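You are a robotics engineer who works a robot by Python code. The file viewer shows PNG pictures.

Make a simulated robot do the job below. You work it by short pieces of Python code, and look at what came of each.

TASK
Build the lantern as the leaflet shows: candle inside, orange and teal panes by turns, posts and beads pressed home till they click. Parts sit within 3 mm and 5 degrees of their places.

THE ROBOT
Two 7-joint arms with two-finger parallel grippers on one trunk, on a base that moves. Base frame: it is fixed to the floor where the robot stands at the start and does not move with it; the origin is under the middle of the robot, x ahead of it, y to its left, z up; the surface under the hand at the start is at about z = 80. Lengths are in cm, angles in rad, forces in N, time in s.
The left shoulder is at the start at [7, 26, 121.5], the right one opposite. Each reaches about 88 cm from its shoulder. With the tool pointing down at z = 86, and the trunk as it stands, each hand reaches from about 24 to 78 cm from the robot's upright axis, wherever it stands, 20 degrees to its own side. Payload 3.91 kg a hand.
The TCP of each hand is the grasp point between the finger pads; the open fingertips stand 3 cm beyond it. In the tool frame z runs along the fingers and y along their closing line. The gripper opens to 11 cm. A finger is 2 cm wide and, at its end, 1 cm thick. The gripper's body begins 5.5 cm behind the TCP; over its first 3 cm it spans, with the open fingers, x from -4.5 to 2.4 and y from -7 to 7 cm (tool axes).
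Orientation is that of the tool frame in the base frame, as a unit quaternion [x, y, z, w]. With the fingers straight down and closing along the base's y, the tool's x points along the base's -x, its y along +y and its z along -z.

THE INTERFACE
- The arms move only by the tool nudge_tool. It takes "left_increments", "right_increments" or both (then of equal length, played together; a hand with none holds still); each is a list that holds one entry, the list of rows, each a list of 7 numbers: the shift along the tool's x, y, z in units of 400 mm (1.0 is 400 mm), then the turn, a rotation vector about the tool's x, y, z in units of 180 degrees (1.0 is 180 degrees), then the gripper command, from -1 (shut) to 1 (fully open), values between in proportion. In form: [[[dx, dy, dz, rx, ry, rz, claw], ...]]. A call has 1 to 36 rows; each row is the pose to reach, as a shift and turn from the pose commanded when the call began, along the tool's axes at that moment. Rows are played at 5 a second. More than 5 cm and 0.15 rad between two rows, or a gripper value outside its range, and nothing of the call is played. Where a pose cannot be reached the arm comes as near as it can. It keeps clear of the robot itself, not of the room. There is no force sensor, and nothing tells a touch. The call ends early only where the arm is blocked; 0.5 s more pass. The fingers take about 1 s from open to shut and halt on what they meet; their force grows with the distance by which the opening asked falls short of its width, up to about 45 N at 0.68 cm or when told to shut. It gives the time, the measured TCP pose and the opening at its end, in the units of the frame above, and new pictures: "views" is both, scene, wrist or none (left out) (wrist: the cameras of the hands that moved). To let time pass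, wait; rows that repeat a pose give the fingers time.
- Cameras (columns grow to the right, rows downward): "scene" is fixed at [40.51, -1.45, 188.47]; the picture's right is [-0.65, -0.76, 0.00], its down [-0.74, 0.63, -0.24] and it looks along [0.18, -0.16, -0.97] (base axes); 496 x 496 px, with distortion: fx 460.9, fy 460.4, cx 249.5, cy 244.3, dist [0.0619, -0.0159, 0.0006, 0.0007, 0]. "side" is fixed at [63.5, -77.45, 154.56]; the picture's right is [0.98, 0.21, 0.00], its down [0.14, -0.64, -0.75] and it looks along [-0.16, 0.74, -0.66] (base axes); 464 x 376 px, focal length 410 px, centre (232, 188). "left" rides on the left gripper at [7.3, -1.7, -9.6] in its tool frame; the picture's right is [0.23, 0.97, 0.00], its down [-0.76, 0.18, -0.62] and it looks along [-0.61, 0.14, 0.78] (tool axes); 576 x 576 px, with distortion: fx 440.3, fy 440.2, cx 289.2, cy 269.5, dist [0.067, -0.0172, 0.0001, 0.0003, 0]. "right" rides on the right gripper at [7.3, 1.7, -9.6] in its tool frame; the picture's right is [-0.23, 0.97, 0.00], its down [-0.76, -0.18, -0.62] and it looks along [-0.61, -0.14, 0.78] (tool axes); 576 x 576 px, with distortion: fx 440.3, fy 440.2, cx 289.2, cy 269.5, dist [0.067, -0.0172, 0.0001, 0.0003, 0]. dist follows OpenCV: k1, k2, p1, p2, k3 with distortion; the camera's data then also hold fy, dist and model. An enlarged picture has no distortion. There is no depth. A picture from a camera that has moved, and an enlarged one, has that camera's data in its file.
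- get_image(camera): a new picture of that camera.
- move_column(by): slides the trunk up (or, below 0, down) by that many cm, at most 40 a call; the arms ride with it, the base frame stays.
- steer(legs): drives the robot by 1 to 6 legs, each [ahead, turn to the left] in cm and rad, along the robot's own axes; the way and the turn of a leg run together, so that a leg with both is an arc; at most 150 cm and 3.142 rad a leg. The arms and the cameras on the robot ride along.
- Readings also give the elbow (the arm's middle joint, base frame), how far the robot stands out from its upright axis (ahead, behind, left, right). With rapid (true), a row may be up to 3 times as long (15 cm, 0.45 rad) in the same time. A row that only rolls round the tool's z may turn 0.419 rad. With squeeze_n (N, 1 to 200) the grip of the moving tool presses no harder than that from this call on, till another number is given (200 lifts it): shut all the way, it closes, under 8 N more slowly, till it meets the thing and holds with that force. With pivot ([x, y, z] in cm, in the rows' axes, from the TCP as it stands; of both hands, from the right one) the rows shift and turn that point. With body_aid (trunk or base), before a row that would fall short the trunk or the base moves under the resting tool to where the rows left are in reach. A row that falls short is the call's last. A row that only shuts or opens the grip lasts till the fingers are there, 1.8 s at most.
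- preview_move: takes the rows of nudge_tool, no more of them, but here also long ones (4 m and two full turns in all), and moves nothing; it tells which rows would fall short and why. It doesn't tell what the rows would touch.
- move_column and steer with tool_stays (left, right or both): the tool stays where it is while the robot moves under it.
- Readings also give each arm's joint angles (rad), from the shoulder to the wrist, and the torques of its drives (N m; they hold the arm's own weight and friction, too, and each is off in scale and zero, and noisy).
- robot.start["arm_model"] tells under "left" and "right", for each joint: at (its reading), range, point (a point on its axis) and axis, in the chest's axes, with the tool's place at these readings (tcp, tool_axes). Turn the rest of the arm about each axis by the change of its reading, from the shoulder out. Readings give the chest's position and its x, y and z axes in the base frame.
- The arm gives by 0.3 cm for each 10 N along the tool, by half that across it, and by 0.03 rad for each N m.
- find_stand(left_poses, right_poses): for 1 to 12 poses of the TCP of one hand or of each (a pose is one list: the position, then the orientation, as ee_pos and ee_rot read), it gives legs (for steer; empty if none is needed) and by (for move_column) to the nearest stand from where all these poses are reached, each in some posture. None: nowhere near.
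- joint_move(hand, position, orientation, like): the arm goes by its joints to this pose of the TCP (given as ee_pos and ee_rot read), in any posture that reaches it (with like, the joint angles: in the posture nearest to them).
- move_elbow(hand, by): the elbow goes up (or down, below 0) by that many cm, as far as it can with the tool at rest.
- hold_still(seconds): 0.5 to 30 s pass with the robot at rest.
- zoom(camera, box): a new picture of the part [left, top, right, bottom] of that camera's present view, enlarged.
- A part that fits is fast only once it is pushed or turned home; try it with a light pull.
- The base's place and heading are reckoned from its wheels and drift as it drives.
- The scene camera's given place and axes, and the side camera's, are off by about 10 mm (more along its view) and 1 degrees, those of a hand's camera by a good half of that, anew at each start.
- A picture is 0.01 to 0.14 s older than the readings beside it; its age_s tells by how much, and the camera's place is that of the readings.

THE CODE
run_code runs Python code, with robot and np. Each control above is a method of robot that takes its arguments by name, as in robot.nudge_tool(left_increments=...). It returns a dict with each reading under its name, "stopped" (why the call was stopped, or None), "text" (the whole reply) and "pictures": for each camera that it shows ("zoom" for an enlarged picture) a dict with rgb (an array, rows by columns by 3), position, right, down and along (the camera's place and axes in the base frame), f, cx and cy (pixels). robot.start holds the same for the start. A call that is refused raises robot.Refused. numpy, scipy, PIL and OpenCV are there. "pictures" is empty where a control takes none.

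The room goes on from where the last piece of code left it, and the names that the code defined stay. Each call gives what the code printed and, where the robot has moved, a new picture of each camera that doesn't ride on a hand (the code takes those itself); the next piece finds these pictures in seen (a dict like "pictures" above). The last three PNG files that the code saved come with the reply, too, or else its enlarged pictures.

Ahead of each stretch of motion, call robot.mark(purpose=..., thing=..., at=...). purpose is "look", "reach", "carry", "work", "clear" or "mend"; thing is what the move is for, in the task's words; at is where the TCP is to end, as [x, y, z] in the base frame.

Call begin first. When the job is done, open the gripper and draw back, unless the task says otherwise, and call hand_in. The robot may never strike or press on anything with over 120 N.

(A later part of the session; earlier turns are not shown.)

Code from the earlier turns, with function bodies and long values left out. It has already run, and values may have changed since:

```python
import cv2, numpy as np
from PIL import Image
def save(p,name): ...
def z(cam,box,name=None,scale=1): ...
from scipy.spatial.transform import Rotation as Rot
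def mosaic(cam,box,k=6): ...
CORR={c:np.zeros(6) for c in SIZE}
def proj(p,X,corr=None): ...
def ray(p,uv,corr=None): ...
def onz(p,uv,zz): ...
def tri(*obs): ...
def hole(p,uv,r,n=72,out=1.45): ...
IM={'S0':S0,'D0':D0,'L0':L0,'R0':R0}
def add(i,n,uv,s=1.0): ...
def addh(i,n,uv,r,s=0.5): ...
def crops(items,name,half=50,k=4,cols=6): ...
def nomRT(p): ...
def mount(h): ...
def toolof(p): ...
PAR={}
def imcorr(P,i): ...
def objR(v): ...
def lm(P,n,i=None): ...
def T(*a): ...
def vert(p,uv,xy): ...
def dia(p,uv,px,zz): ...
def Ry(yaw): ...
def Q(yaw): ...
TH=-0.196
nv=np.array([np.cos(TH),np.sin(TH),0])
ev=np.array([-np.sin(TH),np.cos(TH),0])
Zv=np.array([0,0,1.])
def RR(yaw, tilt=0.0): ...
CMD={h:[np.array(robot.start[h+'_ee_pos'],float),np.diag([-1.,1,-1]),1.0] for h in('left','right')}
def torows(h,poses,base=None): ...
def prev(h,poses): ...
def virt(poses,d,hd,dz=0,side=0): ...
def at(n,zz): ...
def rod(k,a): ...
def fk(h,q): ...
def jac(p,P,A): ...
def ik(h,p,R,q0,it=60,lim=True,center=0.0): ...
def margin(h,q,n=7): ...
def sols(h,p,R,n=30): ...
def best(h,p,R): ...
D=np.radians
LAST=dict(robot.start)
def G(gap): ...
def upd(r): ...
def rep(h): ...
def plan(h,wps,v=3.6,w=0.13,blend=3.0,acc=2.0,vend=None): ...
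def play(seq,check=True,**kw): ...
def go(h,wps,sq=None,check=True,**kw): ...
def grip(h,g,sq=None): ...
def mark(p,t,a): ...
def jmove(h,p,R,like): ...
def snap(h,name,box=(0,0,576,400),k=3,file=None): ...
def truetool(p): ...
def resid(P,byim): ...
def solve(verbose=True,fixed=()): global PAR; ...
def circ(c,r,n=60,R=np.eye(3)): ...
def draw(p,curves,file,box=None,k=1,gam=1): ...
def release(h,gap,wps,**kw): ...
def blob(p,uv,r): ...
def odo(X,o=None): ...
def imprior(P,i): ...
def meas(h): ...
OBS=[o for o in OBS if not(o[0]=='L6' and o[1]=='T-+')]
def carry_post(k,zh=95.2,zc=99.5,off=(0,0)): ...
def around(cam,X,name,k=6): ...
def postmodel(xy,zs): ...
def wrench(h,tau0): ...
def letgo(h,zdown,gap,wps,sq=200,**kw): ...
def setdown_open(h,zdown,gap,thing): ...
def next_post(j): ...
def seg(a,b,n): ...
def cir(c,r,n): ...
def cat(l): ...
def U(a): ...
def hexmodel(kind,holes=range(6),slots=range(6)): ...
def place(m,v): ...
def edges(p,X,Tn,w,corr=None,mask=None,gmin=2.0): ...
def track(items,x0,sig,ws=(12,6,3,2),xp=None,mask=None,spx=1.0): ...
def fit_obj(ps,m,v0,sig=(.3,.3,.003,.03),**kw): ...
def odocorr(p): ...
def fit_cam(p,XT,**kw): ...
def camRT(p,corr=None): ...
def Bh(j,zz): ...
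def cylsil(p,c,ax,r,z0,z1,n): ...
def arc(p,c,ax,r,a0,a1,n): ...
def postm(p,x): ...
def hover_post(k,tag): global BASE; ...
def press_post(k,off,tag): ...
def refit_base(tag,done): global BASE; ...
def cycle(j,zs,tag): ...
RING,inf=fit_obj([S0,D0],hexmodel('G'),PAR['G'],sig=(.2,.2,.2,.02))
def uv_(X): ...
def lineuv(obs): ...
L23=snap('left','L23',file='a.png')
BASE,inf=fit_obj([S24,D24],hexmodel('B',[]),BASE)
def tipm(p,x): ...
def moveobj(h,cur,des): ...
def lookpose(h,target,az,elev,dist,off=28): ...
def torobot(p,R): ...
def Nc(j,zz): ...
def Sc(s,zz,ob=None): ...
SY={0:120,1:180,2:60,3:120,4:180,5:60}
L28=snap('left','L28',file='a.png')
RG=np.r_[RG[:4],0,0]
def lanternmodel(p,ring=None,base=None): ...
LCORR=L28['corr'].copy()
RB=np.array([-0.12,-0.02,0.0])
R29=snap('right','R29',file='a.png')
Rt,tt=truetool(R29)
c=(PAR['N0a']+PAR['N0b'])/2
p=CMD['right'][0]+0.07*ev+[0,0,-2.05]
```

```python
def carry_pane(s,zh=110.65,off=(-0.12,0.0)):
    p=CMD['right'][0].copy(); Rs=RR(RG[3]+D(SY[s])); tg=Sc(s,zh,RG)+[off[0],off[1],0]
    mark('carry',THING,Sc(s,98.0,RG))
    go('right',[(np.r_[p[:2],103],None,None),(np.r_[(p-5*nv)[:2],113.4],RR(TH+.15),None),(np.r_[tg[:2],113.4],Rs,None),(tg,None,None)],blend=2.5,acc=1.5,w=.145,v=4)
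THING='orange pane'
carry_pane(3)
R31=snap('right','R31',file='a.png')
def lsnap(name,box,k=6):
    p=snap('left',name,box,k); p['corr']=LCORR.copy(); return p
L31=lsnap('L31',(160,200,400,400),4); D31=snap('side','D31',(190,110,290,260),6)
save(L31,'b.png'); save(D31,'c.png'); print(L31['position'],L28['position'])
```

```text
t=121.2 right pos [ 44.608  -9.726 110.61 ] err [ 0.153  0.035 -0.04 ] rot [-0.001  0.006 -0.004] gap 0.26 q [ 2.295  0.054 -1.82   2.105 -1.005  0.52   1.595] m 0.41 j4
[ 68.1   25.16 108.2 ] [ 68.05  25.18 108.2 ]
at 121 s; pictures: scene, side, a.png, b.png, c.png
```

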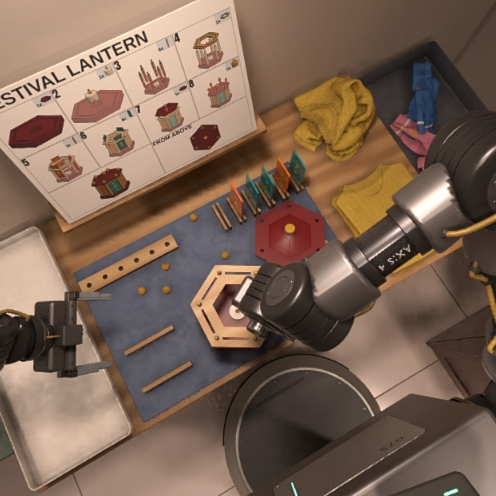

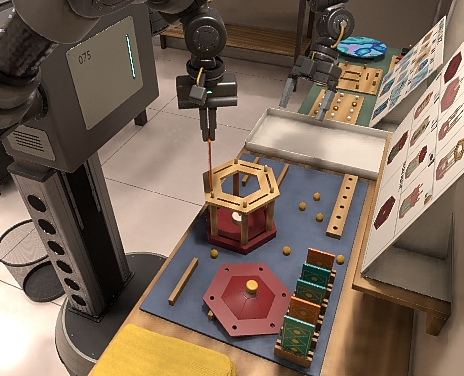

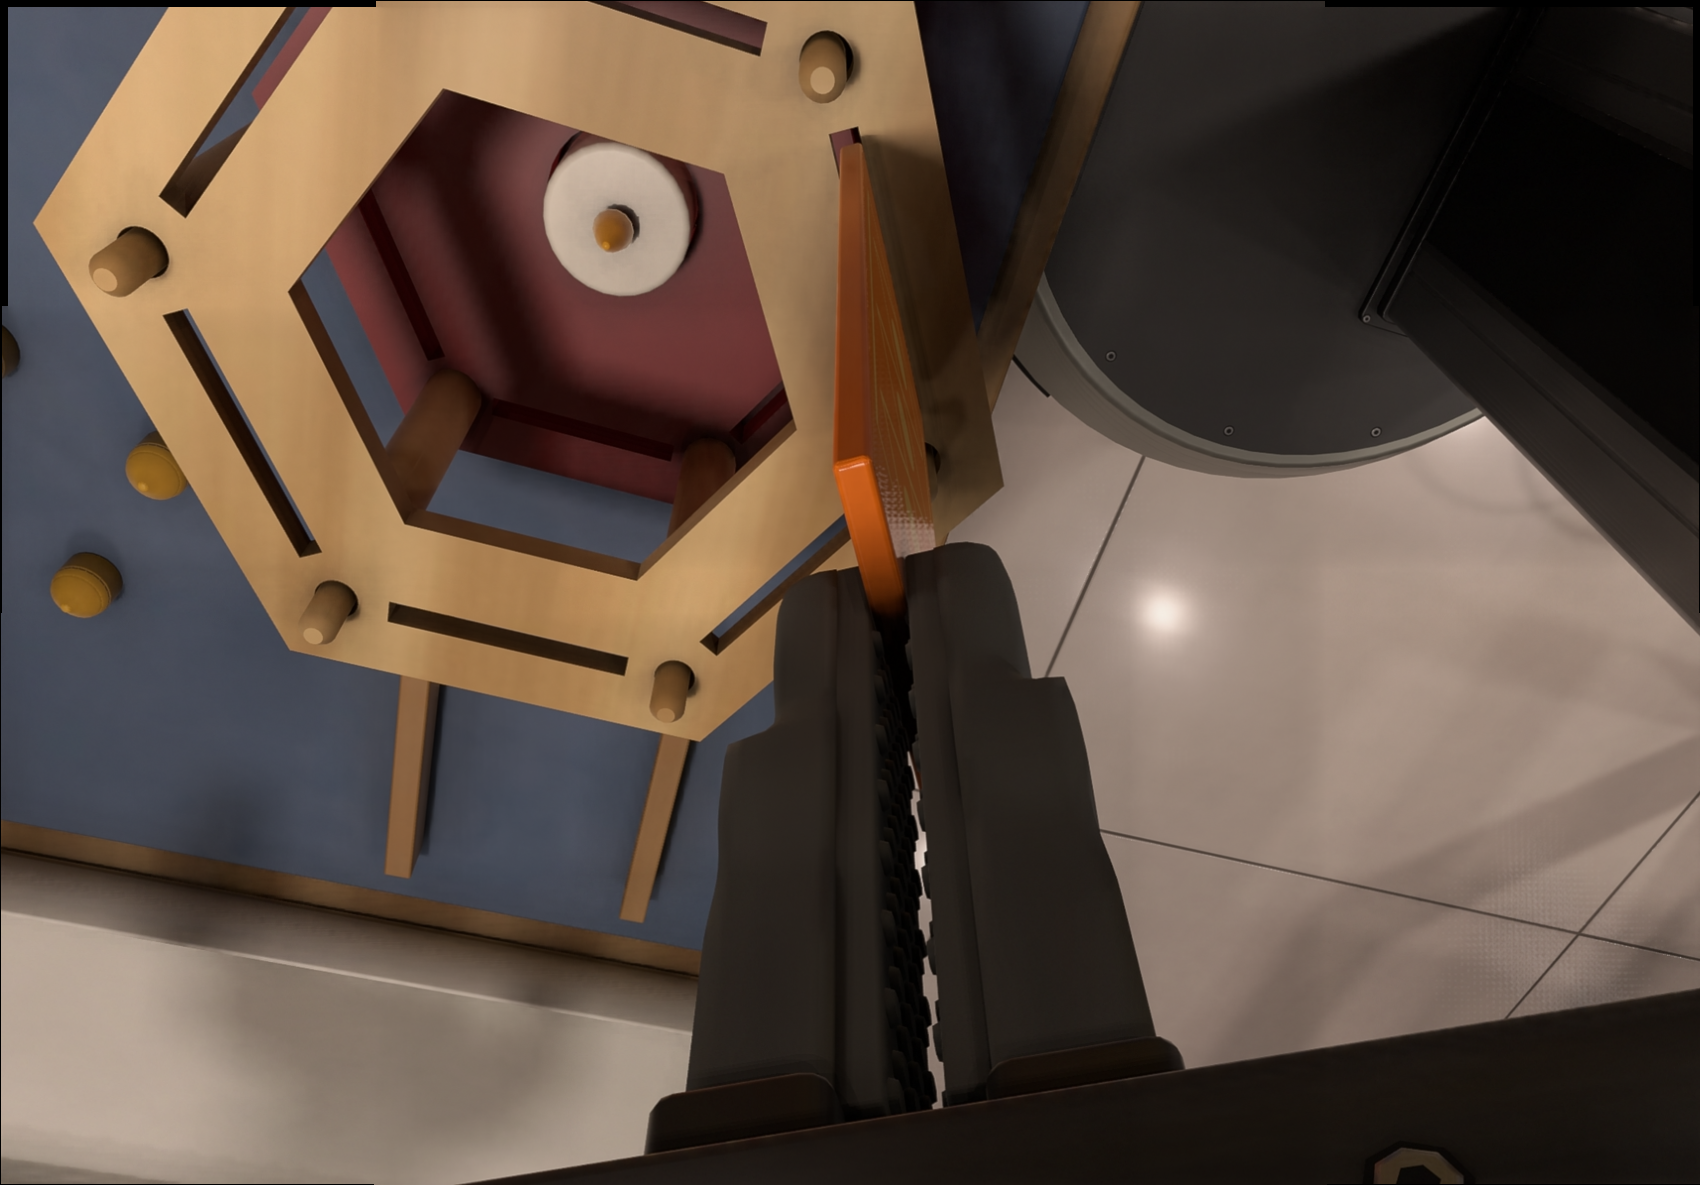

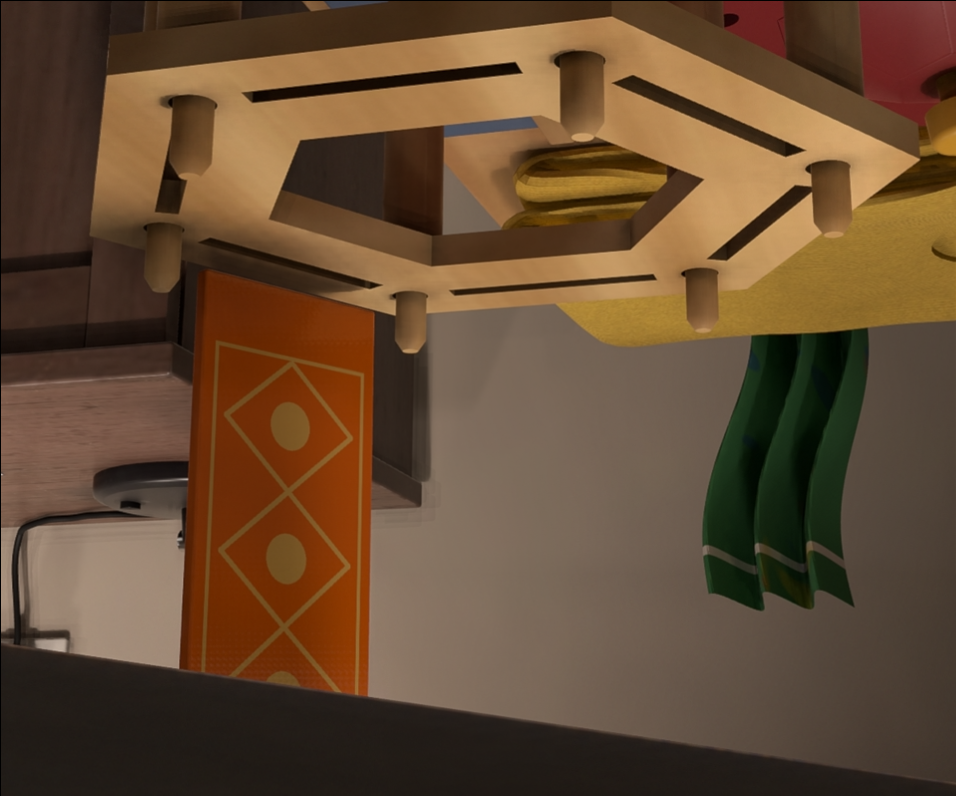

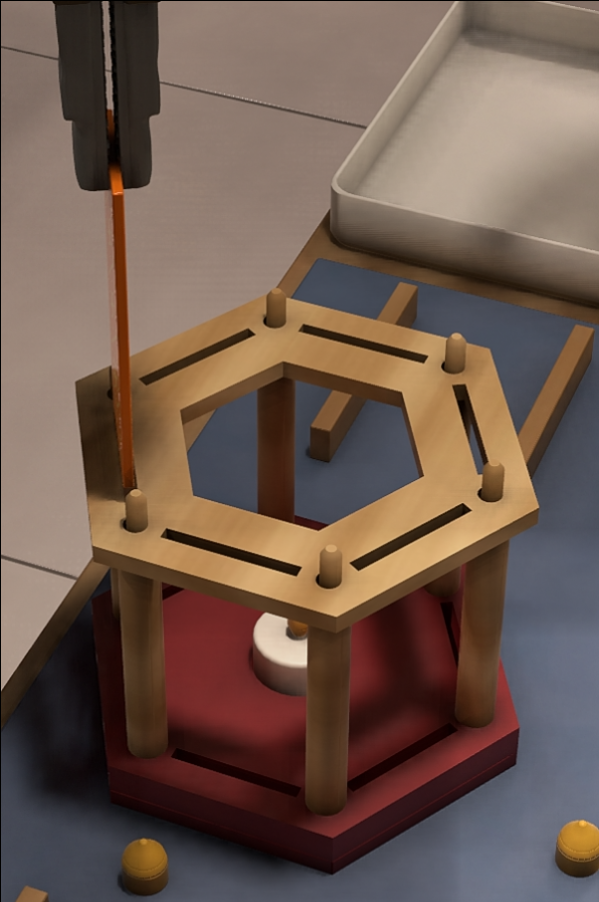

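```python
import itertools
PD_=np.array([5.06,0.35,13.06])
def panem(p,v,dims=None,zmin=-1,zmax=99,vref=None,rr=0.04):
    W,Tk,Hh=PD_ if dims is None else dims; R=objR(v); vr=v if vref is None else vref
    cam=objR(vr).T@(camRT(p)[1]-vr[:3]); lo=np.array([-W/2,-Tk/2,0]); hi=np.array([W/2,Tk/2,Hh]); l=[]
    lo0=np.array([-PD_[0]/2,-PD_[1]/2,0]); hi0=np.array([PD_[0]/2,PD_[1]/2,PD_[2]])
    for ax in range(3):
        a,b=[k for k in range(3) if k!=ax]
        for sa,sb in itertools.product((0,1),(0,1)):
            fa=cam[a]>hi0[a] if sa else cam[a]<lo0[a]; fb=cam[b]>hi0[b] if sb else cam[b]<lo0[b]
            if fa==fb: continue
            A=lo.copy(); A[a]=(hi if sa else lo)[a]; A[b]=(hi if sb else lo)[b]
            d=cam-A; d[ax]=0; d/=np.linalg.norm(d); n=np.zeros(3); n[a]=abs(d[b])*(1 if sa else -1); n[b]=abs(d[a])*(1 if sb else -1)
            A[a]-=rr*(1 if sa else -1); A[b]-=rr*(1 if sb else -1); A=A+rr*n
            B=A.copy(); A[ax]=lo[ax]+.07; B[ax]=hi[ax]-.07
            X,Tn=seg(A,B,[16,5,30][ax]); X0=X[:,2]
            zref=(objR(vr)@(X.T)).T[:,2]+vr[2] if ax!=2 else vr[2]+(np.arange(30)+.5)/30*PD_[2]
            if ax!=2: zref=np.full(len(X),vr[2]+(PD_[2] if A[2]>1 else 0))
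            k=(zref>zmin)&(zref<zmax); l.append((X[k],Tn[k]))
    X,Tn=cat(l); return X@R.T+v[:3],Tn@R.T
def fit_left(p):
    R0_,t0_=camRT(L28); camRT(p); Rn=p['Rn']
    c0=np.r_[Rn.T@(t0_-p['position']),Rot.from_matrix(Rn.T@R0_).as_rotvec()]-CORR['left']; XT=lanternmodel(L28); c=CORR['left']
    x,inf=track([(p,lambda x:(XT[0],XT[1],c+x))],c0,[.04,.04,.04,.001,.001,.001],ws=(8,4,2)); p['corr']=x; return inf,x-c0
def slotpose(s,ob): return np.r_[Sc(s,ob[2],ob),ob[3]+D(SY[s]),0,0]
def rel(v,s,ob):
    """pane's bottom and its crossing of the plane of ob, in slot axes (along, across, up)"""
    sp=slotpose(s,ob); Rs=objR(sp); R=objR(v)
    cr=v[:3]+R[:,2]*(ob[2]-v[2])/R[2,2]
    return dict(bottom=Rs.T@(v[:3]-sp[:3]),cross=(Rs.T@(cr-sp[:3]))[:2],rot=Rot.from_matrix(Rs.T@R).as_rotvec())
print(fit_left(L31)); print(fit_cam(R31,lanternmodel(R31),ws=(14,7,3,2)))
Rt,tt=truetool(R31); print(tt,tt-CMD['right'][0],Rot.from_matrix(Rt@CMD['right'][1].T).as_rotvec())
v0=np.r_[tt+Rt[:,2]*15.2,RG[3]+D(SY[3]),0,0]
x,inf=track([(p,lambda x,p=p:(*panem(p,x[:6],x[6:],vref=v0),None)) for p in(R31,L31,D31)],np.r_[v0,PD_],[.15,.15,.15,.01,.01,.01,.05,.03,.1],ws=(8,4,3,2))
print(x,inf); v=x[:6]; print(rel(v,3,RG))
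a=draw(R31,[panem(R31,v,x[6:])[0],place(hexmodel('G',[]),RG)[0]],None,(780,100,1000,600),2,.7); b=draw(L31,[panem(L31,v,x[6:])[0],place(hexmodel('G',[]),RG)[0]],None,(130,200,430,700),2,.7); c=draw(D31,[panem(D31,v,x[6:])[0]],None,(50,60,200,560),2,.7)
Image.fromarray(np.hstack([a,b,c])).save('a.png')
```

```text
({'n': 133, 'inl': 82, 'med': 0.69, 'sd': array([0.027, 0.03 , 0.033, 0.001, 0.001, 0.001])}, array([-0.009, -0.01 , -0.004,  0.   , -0.   ,  0.   ]))
{'n': 396, 'inl': 352, 'med': 0.25, 'sd': array([0.027, 0.031, 0.019, 0.001, 0.001, 0.001])}
[ 44.598  -9.736 110.649] [ 0.143  0.025 -0.001] [-0.002  0.006 -0.003]
[44.466 -9.801 95.44   1.89  -0.     0.002  5.072  0.355 13.06 ] {'n': 80, 'inl': 70, 'med': 0.24, 'sd': array([0.014, 0.025, 0.048, 0.005, 0.009, 0.008, 0.038, 0.021, 0.1  ])}
{'bottom': array([-0.004,  0.116,  0.562]), 'cross': array([-0.004,  0.117]), 'rot': array([ 0.002, -0.   , -0.   ])}
at 121 s; pictures: a.png
```

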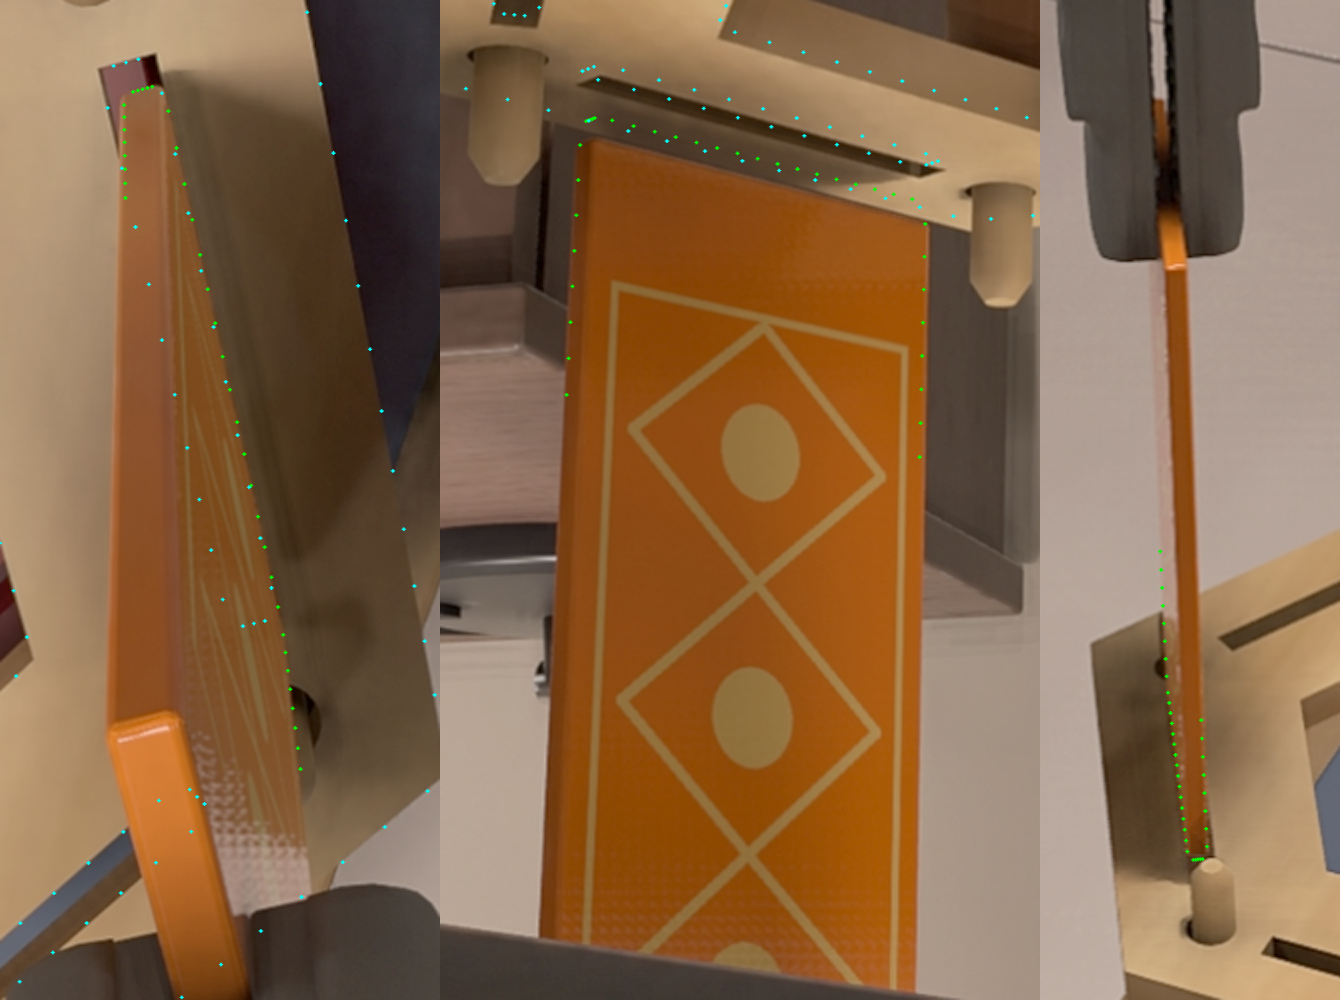

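```python
SL=np.array([2.66,.25])
def hexmodel(kind,holes=range(6),slots=range(6),sl=None):
    RH=PAR['dim'][0]; l=[]; sl=SL if sl is None else sl
    for j in range(6):
        a=j*np.pi/3
        if j in holes: l.append(cir(RH*U(a),{'B':.512,'G':.457,'F':.452}[kind],20))
        l.append(seg(9.49*U(a),9.49*U(a+np.pi/3),16))
        if kind in 'BG' and j in slots:
            n=U(a+np.pi/6); t=U(a+np.pi/6+np.pi/2); c=n*RH*np.cos(np.pi/6)
            for s in(-1,1):
                l.append(seg(c+s*sl[1]*n-2.6*t,c+s*sl[1]*n+2.6*t,10)); l.append(seg(c-.17*n+s*sl[0]*t,c+.17*n+s*sl[0]*t,3))
        if kind=='G': l.append(seg(PAR['dim'][3]*U(a),PAR['dim'][3]*U(a+np.pi/3),10))
    return cat(l)
for ps,kind,ob in(([R31,L28],'G',RG),([L23],'G',RING),([IM['L13'],IM['L15h'],IM['L17h']][:1],'B',np.array([50.565,-7.664,83.075,-0.203]))):
    print(kind,track([(p,lambda x:(*place(hexmodel(kind,[],sl=x),ob),None)) for p in ps],SL,[.1,.1],ws=(6,4,3)))
def fit_left(p):
    R0_,t0_=camRT(L28); camRT(p); Rn=p['Rn']
    c0=np.r_[Rn.T@(t0_-p['position']),Rot.from_matrix(Rn.T@R0_).as_rotvec()]-CORR['left']; XT=lanternmodel(L28); c=CORR['left']
    bestr=None
    for dv in(0,-.003,.003):
        x,inf=track([(p,lambda x:(XT[0],XT[1],c+x))],c0+[0,0,0,dv,0,0],[.08,.08,.08,.002,.002,.002],ws=(10,5,3,2),xp=c0)
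        if bestr is None or inf['inl']>bestr[1]['inl']: bestr=(x,inf)
    p['corr']=bestr[0]; return bestr[1],bestr[0]-c0
L31=lsnap('L31',(144,20,432,400),3)
print(fit_left(L31))
x,inf=track([(p,lambda x,p=p:(*panem(p,x[:6],x[6:],vref=v0,zmax=200),None)) for p in(R31,L31,D31)],np.r_[v0,PD_],[.15,.15,.15,.01,.01,.01,.05,.03,.1],ws=(8,4,3,2))
print(x,inf); v=x[:6]; print(rel(v,3,RG))
a=draw(R31,[panem(R31,v,x[6:],zmax=200)[0],place(hexmodel('G',[]),RG)[0]],None,(780,100,1000,600),2,.7); b=draw(L31,[panem(L31,v,x[6:],zmax=200)[0],place(hexmodel('G',[]),RG)[0]],None,(100,570,400,1070),2,.7); c=draw(D31,[panem(D31,v,x[6:],zmax=200)[0]],None,(50,60,200,560),2,.7)
Image.fromarray(np.hstack([a,b,c])).save('a.png')
```

```text
G (array([2.667, 0.253]), {'n': 543, 'inl': 512, 'med': 0.18, 'sd': array([0.01 , 0.007])})
G (array([2.672, 0.252]), {'n': 125, 'inl': 101, 'med': 0.23, 'sd': array([0.007, 0.005])})
B (array([2.665, 0.246]), {'n': 100, 'inl': 72, 'med': 0.3, 'sd': array([0.013, 0.01 ])})
({'n': 611, 'inl': 580, 'med': 0.26, 'sd': array([0.039, 0.029, 0.023, 0.001, 0.001, 0.001])}, array([ 0.005, -0.045,  0.027,  0.003, -0.001, -0.   ]))
[44.475 -9.825 95.544  1.892 -0.     0.01   5.066  0.361 13.07 ] {'n': 221, 'inl': 175, 'med': 0.36, 'sd': array([0.012, 0.026, 0.026, 0.004, 0.005, 0.002, 0.043, 0.02 , 0.089])}
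{'bottom': array([-0.029,  0.115,  0.666]), 'cross': array([-0.027,  0.121]), 'rot': array([ 0.009, -0.003,  0.002])}
at 121 s; pictures: a.png
```

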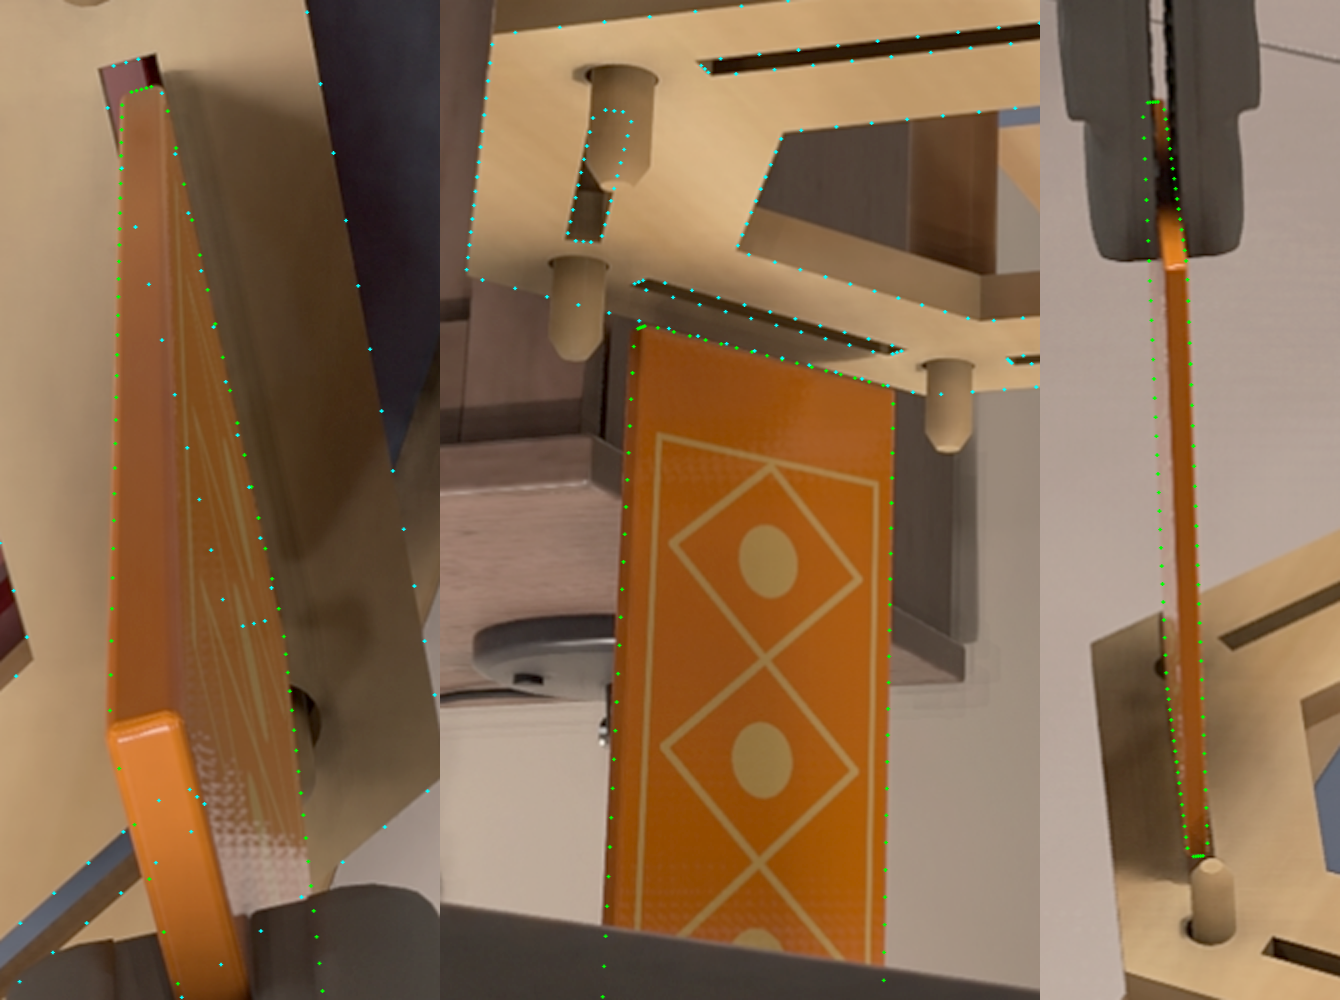

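```python
PD_=np.array([5.07,.358,13.07]); SL=np.array([2.668,.251])
def inhand(v,R_):
    Rt,tt=truetool(R_); return Rt.T@(v[:3]-tt),Rt.T@objR(v)
def pose6(t,R):
    zax=R[:,2]; w=np.cross(Zv,zax); w=w/np.linalg.norm(w)*np.arcsin(np.linalg.norm(w)) if np.linalg.norm(w)>1e-9 else w
    Rz=Rot.from_rotvec(-w).as_matrix()@R; return np.r_[t,np.arctan2(Rz[1,0],Rz[0,0]),w[0],w[1]]
def measure_pane(s,tag,ih=None,file='a.png',low=False):
    Rr_=snap('right','R'+tag,(96,0,480,330),3); L=lsnap('L'+tag,(144,20,432,400),3); Dd=snap('side','D'+tag,(190,110,290,260),6)
    il=fit_left(L)[0]; ir=fit_cam(Rr_,lanternmodel(Rr_),ws=(14,7,3,2))
    Rt,tt=truetool(Rr_); print('left inl',il['inl'],'right inl',ir['inl'],ir['n'],'tool-cmd',tt-CMD['right'][0],Rot.from_matrix(Rt@CMD['right'][1].T).as_rotvec())
    if ih is None: v0=pose6(tt+Rt[:,2]*15.15,Rt@np.diag([-1.,1,-1]))
    else: v0=pose6(tt+Rt@ih[0],Rt@ih[1])
    ring=RG[2]
    def mask(p,X,u):
        t=camRT(p)[1]; ok=np.ones(len(X),bool)
        for zz in(ring,ring-.8):
            below=X[:,2]<zz+.03; q=X+(t-X)*((zz-X[:,2])/(t[2]-X[:,2]))[:,None]-RG[:3]
            hx=np.max([q@U(RG[3]+np.pi/6+k*np.pi/3) for k in range(6)],0); ok&=~(below&(hx<8.35)&(hx>4.2))
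        for j in range(6):
            c=Bh(j,0)[:2]; d=t[:2]-X[:,:2]; sp=np.clip(((c-X[:,:2])*d).sum(1)/(d*d).sum(1),0,1)
            dist=np.linalg.norm(X[:,:2]+d*sp[:,None]-c,axis=1); zz=X[:,2]+(t[2]-X[:,2])*sp
            ok&=~(((dist<.9)&(zz<94.3))|((dist<.5)&(zz<96.6)))
        return ok
    v,inf=track([(p,lambda x,p=p:(*panem(p,x,vref=v0,zmax=200,zmin=83.1),None)) for p in(Rr_,L,Dd)],v0,[.15,.15,.15,.01,.01,.01] if ih is None else [.06,.06,.06,.004,.004,.004],ws=(8,4,3,2) if ih is None else (4,3,2),mask=mask)
    print('pane',inf,'\n ring',rel(v,s,RG),'\n base',rel(v,s,BASE)); ih2=inhand(v,Rr_); print(' in hand',ih2[0],Rot.from_matrix(ih2[1]@np.diag([-1.,1,-1])).as_rotvec())
    ims=[]
    for p,k in((Rr_,2.4),(L,2.4),(Dd,3.6)):
        u=proj(p,np.r_[v[:2],max(v[2],ring)] if (p is Rr_ or not low) else v[:3]).astype(int); hw,hh=int(260/k),int(420/k)
        q=dict(p); q['rgb']=np.pad(p['rgb'],((400,400),(400,400),(0,0))); q['cx']=p['cx']+400; q['cy']=p['cy']+400; u=u+400
        X=panem(p,v,zmax=200,zmin=83.1)[0]; X=X[mask(p,X,None)]
        im=draw(q,[X,place(hexmodel('G',[],[s]),RG)[0],place(hexmodel('B',[],[s]),BASE)[0]],None,(u[0]-hw,u[1]-hh,u[0]+hw,u[1]+hh),k,.7); ims.append(cv2.resize(im,(520,840)))
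    Image.fromarray(np.hstack(ims)).save(file)
    return v,ih2
IH=inhand(v,R31)
des=slotpose(3,RG)+[0,0,.15,0,0,0]
p1,R1_=moveobj('right',v,des); print(p1-CMD['right'][0])
go('right',[(p1,R1_,None)],v=.3)
v,IH=measure_pane(3,'32',IH)
```

```text
[-0.045  0.064 -0.517]
t=122.1 right pos [ 44.518  -9.717 109.95 ] err [ 0.108 -0.02  -0.183] rot [ 0.001  0.004 -0.002] gap 0.26 q [ 2.295  0.045 -1.836  2.119 -0.984  0.492  1.611] m 0.39 j4
left inl 562 right inl 287 330 tool-cmd [ 0.077  0.03  -0.042] [ 0.     0.003 -0.001]
pane {'n': 225, 'inl': 164, 'med': 0.54, 'sd': array([0.01 , 0.016, 0.021, 0.002, 0.003, 0.001])} 
 ring {'bottom': array([0.046, 0.013, 0.095]), 'cross': array([0.046, 0.012]), 'rot': array([-0.003, -0.001,  0.001])} 
 base {'bottom': array([ 0.042,  0.087, 11.898]), 'cross': array([0.048, 0.052]), 'rot': array([-0.003, -0.001,  0.   ])}
 in hand [ 0.041  0.047 15.117] [-0.003 -0.002 -0.005]
at 122 s; pictures: scene, side, a.png
```

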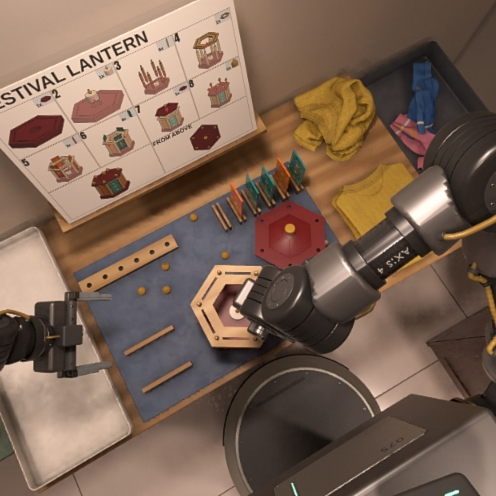

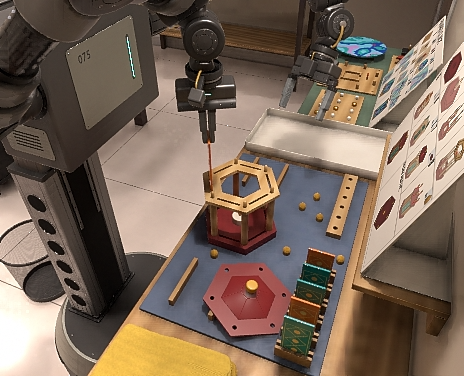

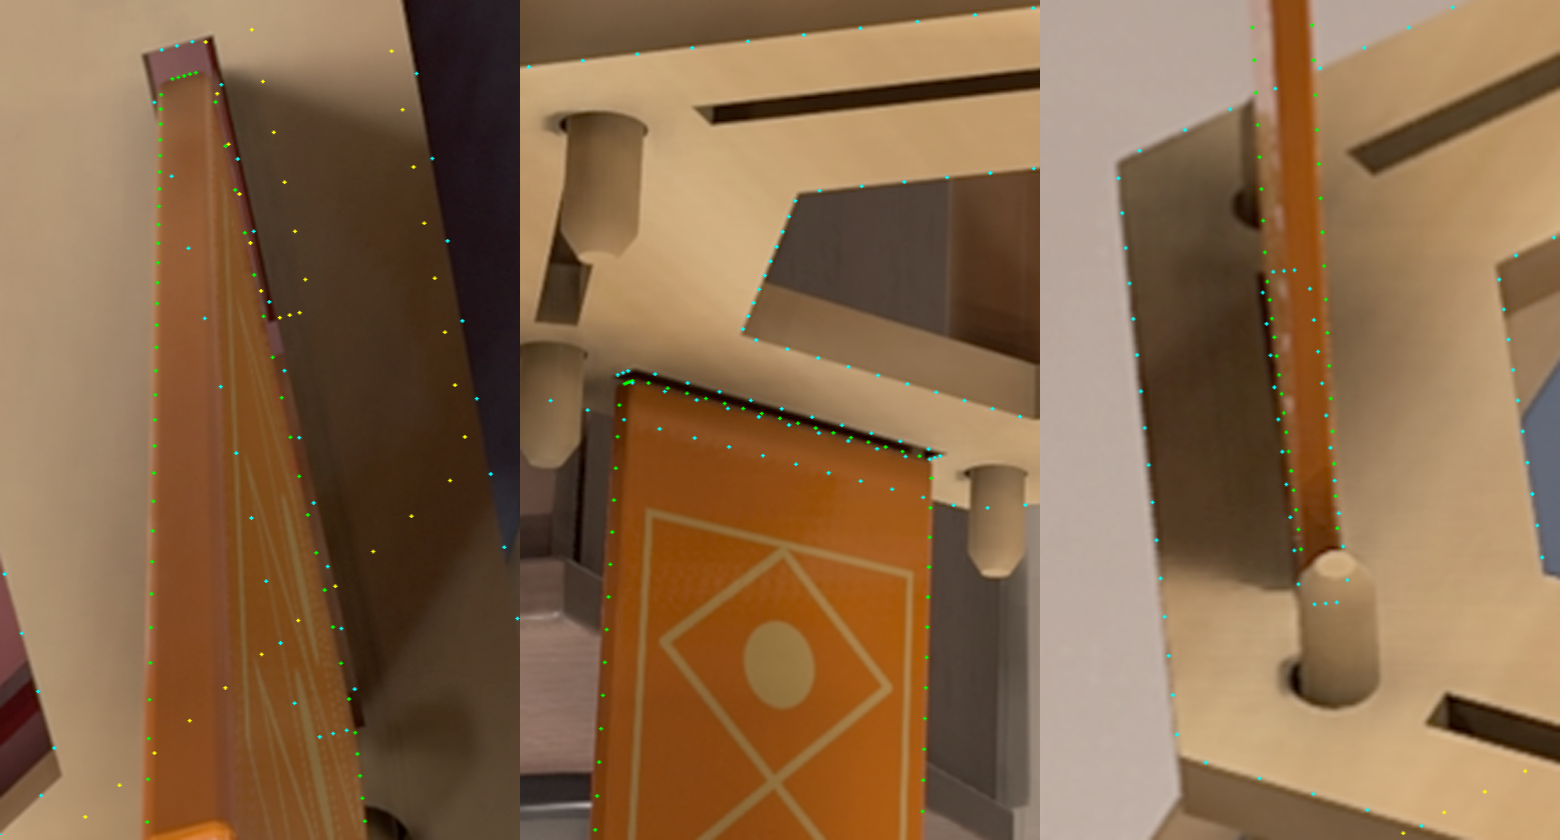

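```python
def enter_pane(v,s,depth=.55):
    tau0=np.array(LAST['right_joint torques']); z0=meas('right')[0][2]
    r=rel(v,s,RG)['bottom']; Rs=objR(slotpose(s,RG))
    d=-Rs@np.r_[r[0],r[1]*(abs(r[1])>.03),0]; dz=r[2]+depth
    p=CMD['right'][0]+d; R=CMD['right'][1]; z_=p[2]
    rows=[(p-[0,0,t],R,-1) for t in(min(r[2]*.3,.05),r[2]+.1,r[2]+.3,dz)]
    play({'right':rows}); F=wrench('right',tau0); print('force',F,'went down',z0-meas('right')[0][2],'of',dz)
    return v+np.r_[d[:2],-dz,0,0,0],F
def lower_pane(v,s,hgt=.25):
    b=slotpose(s,BASE); g_=slotpose(s,RG); top=(b[:3]+g_[:3])/2; top[2]=g_[2]
    ax=top-b[:3]; ax/=np.linalg.norm(ax); w=np.cross(Zv,ax)
    des=np.r_[b[:3]+ax*hgt,b[3],w[0],w[1]]
    p1,R1_=moveobj('right',v,des); print('shift',p1-CMD['right'][0])
    go('right',[(p1,R1_,None)],v=1.8,acc=.8)
v,F=enter_pane(v,3)
assert F[2]<8
lower_pane(v,3)
v,IH2=measure_pane(3,'33',IH,low=True)
```

```text
t=123.1 right pos [ 44.488  -9.737 109.33 ] err [ 0.064  0.004 -0.158] rot [ 0.001  0.001 -0.002] gap 0.26 q [ 2.281  0.042 -1.841  2.124 -0.984  0.473  1.616] m 0.39 j4
force [ 1.588  0.837 -1.707] went down 0.6200000000000045 of 0.6451140016905186
shift [  0.076   0.035 -11.003]
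t=125.4 right pos [44.578 -9.776 98.32 ] err [ 0.078 -0.071 -0.165] rot [ 0.002  0.002 -0.002] gap 0.26 q [ 2.053 -0.047 -1.984  2.143 -0.958  0.178  1.632] m 0.35 j2
left inl 536 right inl 123 162 tool-cmd [ 0.069  0.027 -0.086] [ 0.     0.004 -0.   ]
pane {'n': 80, 'inl': 56, 'med': 0.32, 'sd': array([0.029, 0.038, 0.031, 0.003, 0.003, 0.003])} 
 ring {'bottom': array([  0.013,  -0.069, -11.604]), 'cross': array([ 0.008, -0.031]), 'rot': array([-0.003, -0.   ,  0.002])} 
 base {'bottom': array([0.009, 0.005, 0.199]), 'cross': array([0.009, 0.005]), 'rot': array([-0.003, -0.   ,  0.001])}
 in hand [ 0.037  0.041 15.124] [-0.003 -0.002 -0.004]
at 125 s; pictures: scene, side, a.png
```

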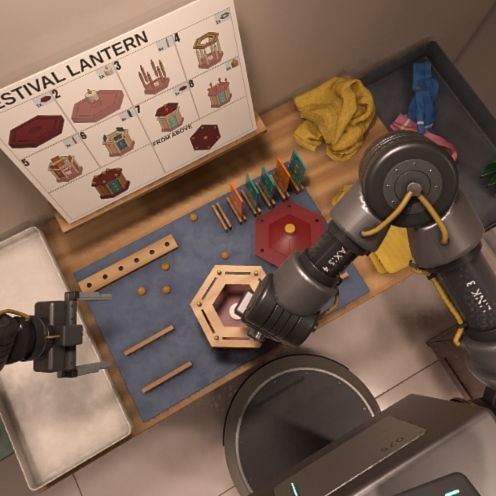

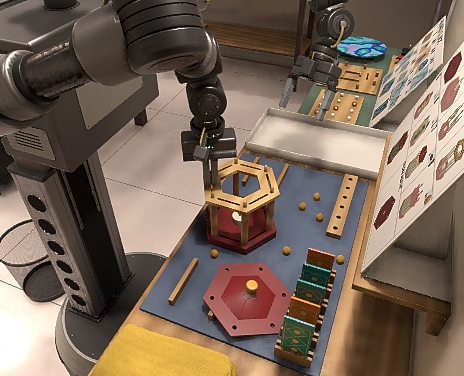

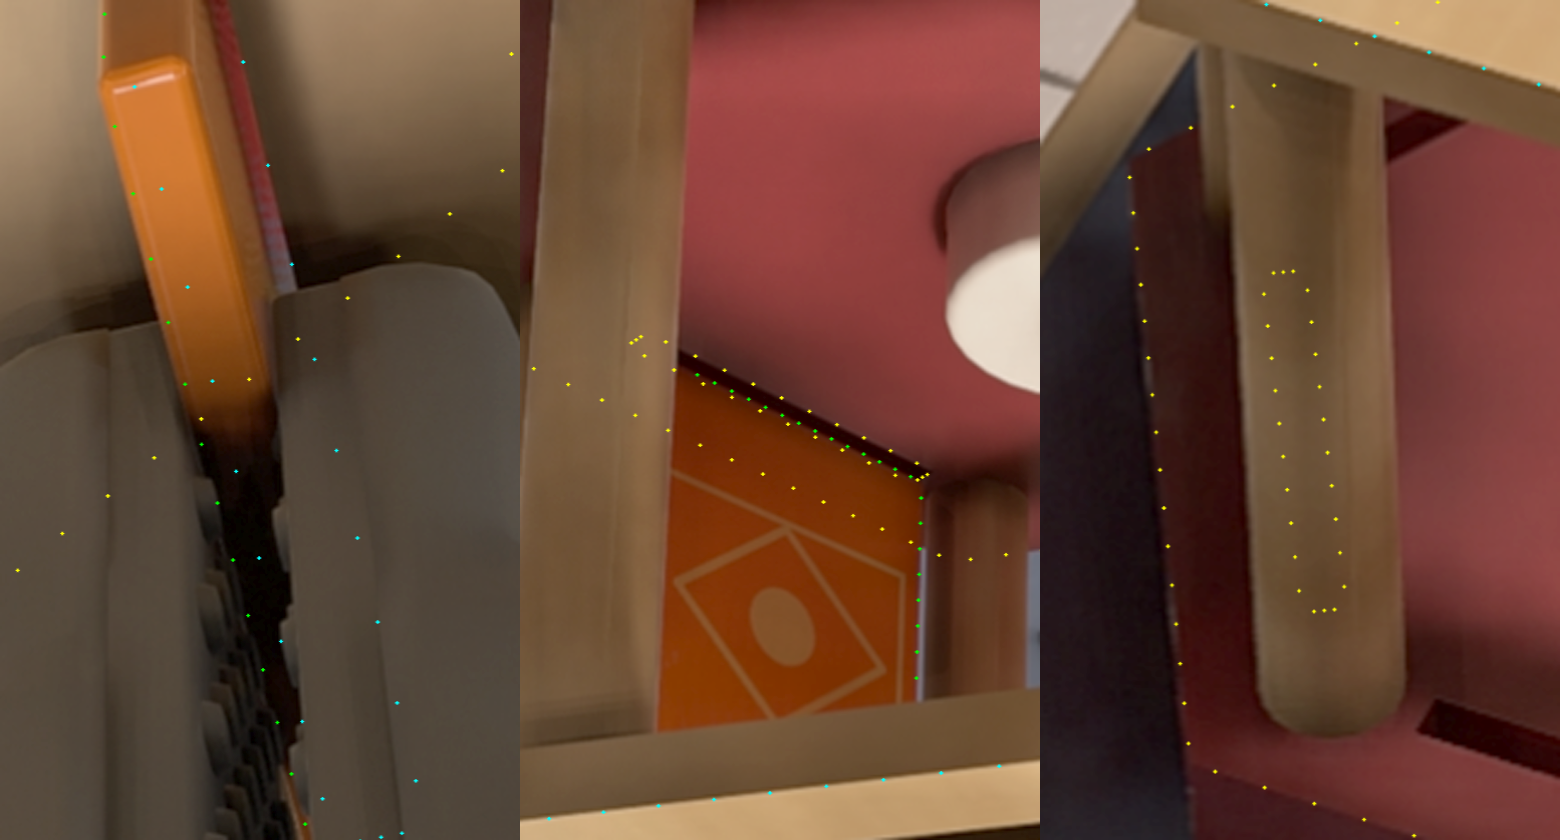

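```python
def seat_pane(v,s,ih,tag):
    tau0=np.array(LAST['right_joint torques']); r=rel(v,s,BASE)['bottom']; Rs=objR(slotpose(s,BASE))
    tipz=v[2]+ih[0][2]-3.01; dz=tipz-RG[2]-.03; print('down',dz,'into groove by',dz-r[2])
    d=-Rs@np.r_[0,r[1]*(abs(r[1])>.035),0]; p=CMD['right'][0]+d; R=CMD['right'][1]
    play({'right':[(p-[0,0,t],R,-1) for t in(.03,dz*.55,dz)]})
    F=wrench('right',tau0); print('force',F)
    return measure_pane(s,tag,ih,low=True)[0],F
v,F=seat_pane(v,3,IH,'34')
```

```text
down 0.47376250525651753 into groove by 0.2744137286864554
t=126.3 right pos [44.678 -9.666 97.88 ] err [ 0.177  0.04  -0.131] rot [0.001 0.004 0.001] gap 0.26 q [ 2.042 -0.051 -1.991  2.14  -0.958  0.169  1.628] m 0.35 j2
force [-0.201 -0.516  1.885]
left inl 529 right inl 138 173 tool-cmd [ 0.088 -0.033  0.015] [-0.001  0.005  0.   ]
pane {'n': 63, 'inl': 48, 'med': 0.42, 'sd': array([0.034, 0.041, 0.023, 0.003, 0.003, 0.003])} 
 ring {'bottom': array([ -0.038,  -0.038, -11.991]), 'cross': array([-0.034, -0.027]), 'rot': array([-0.001,  0.   ,  0.002])} 
 base {'bottom': array([-0.042,  0.036, -0.188]), 'cross': array([-0.042,  0.036]), 'rot': array([-0.001,  0.   ,  0.001])}
 in hand [ 0.018  0.049 15.139] [-0.004 -0.002 -0.004]
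at 126 s; pictures: scene, side, a.png
```

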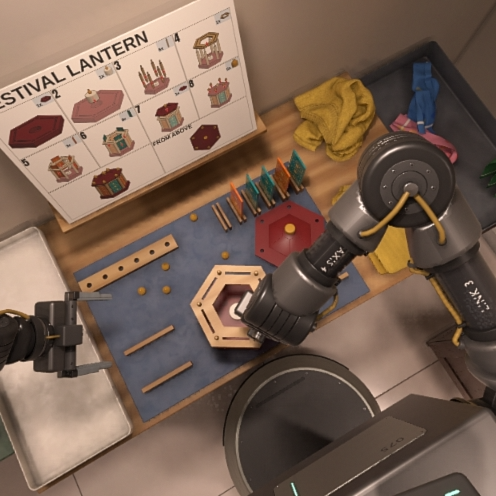

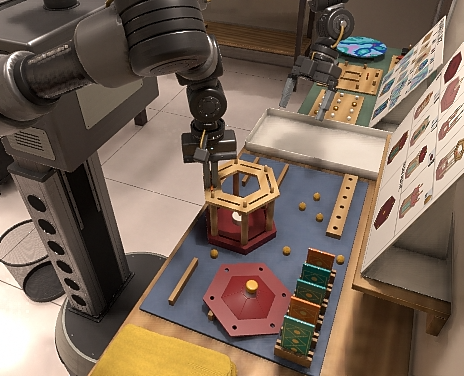

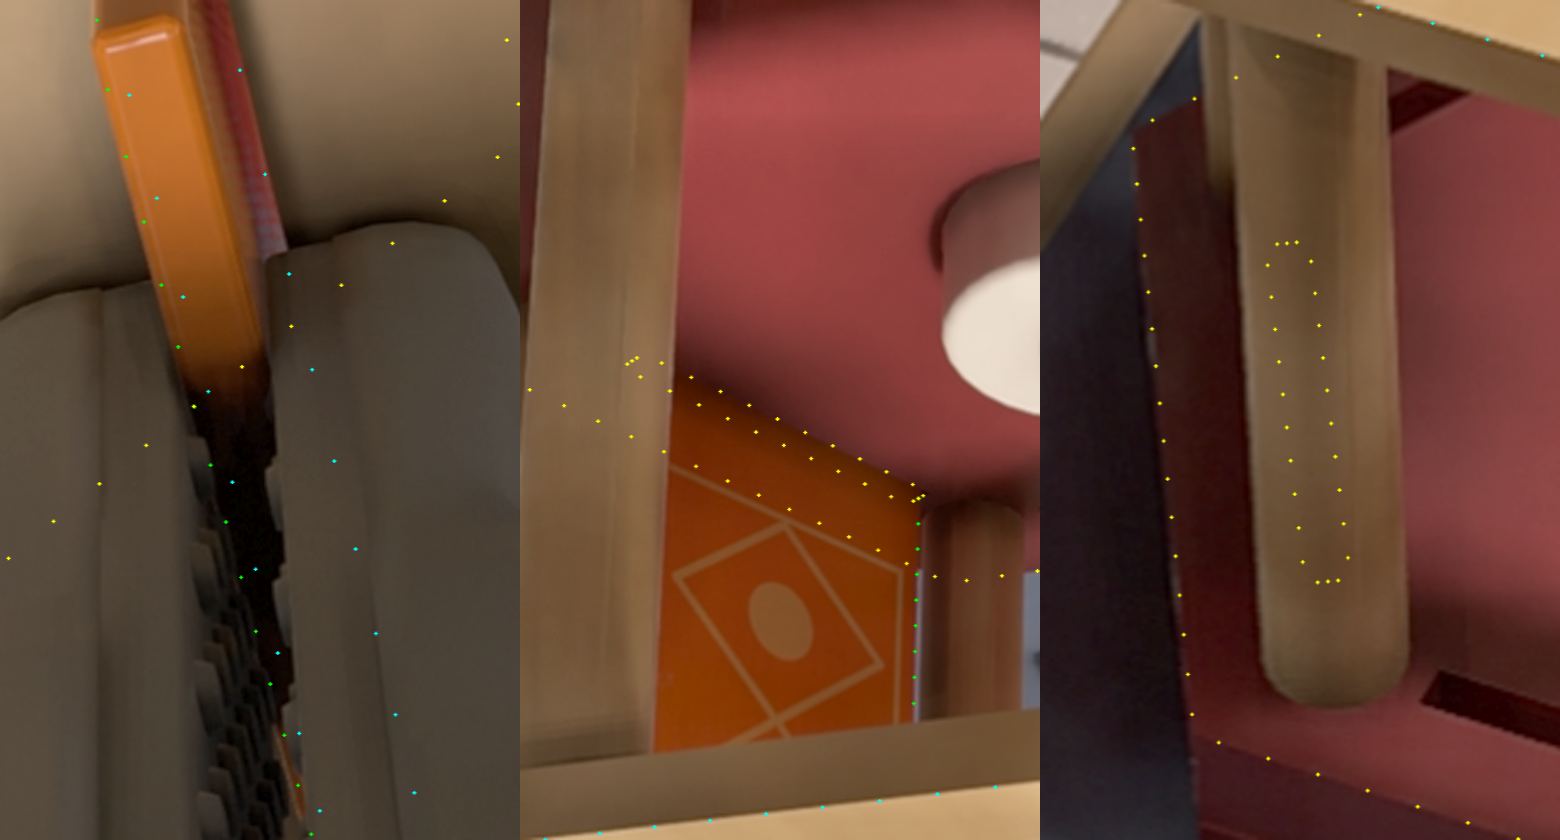

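```python
def let_pane(s,tag):
    mark('clear',THING,CMD['right'][0])
    grip('right',G(2.2))
    Rr_=snap('right','R'+tag,(96,0,480,330),3); L=lsnap('L'+tag,(144,20,432,300),3)
    h=min(Rr_['rgb'].shape[0],L['rgb'].shape[0])
    Image.fromarray(np.hstack([Rr_['rgb'][:h],L['rgb'][:h][::-1,::-1]])).save('a.png')
let_pane(3,'35')
```

```text
t=127.2 right pos [44.727 -9.636 97.89 ] err [ 0.227  0.07  -0.121] rot [0.001 0.004 0.001] gap 2.17 q [ 2.042 -0.051 -1.991  2.138 -0.958  0.171  1.628] m 0.35 j2
at 127 s; pictures: scene, side, a.png
```

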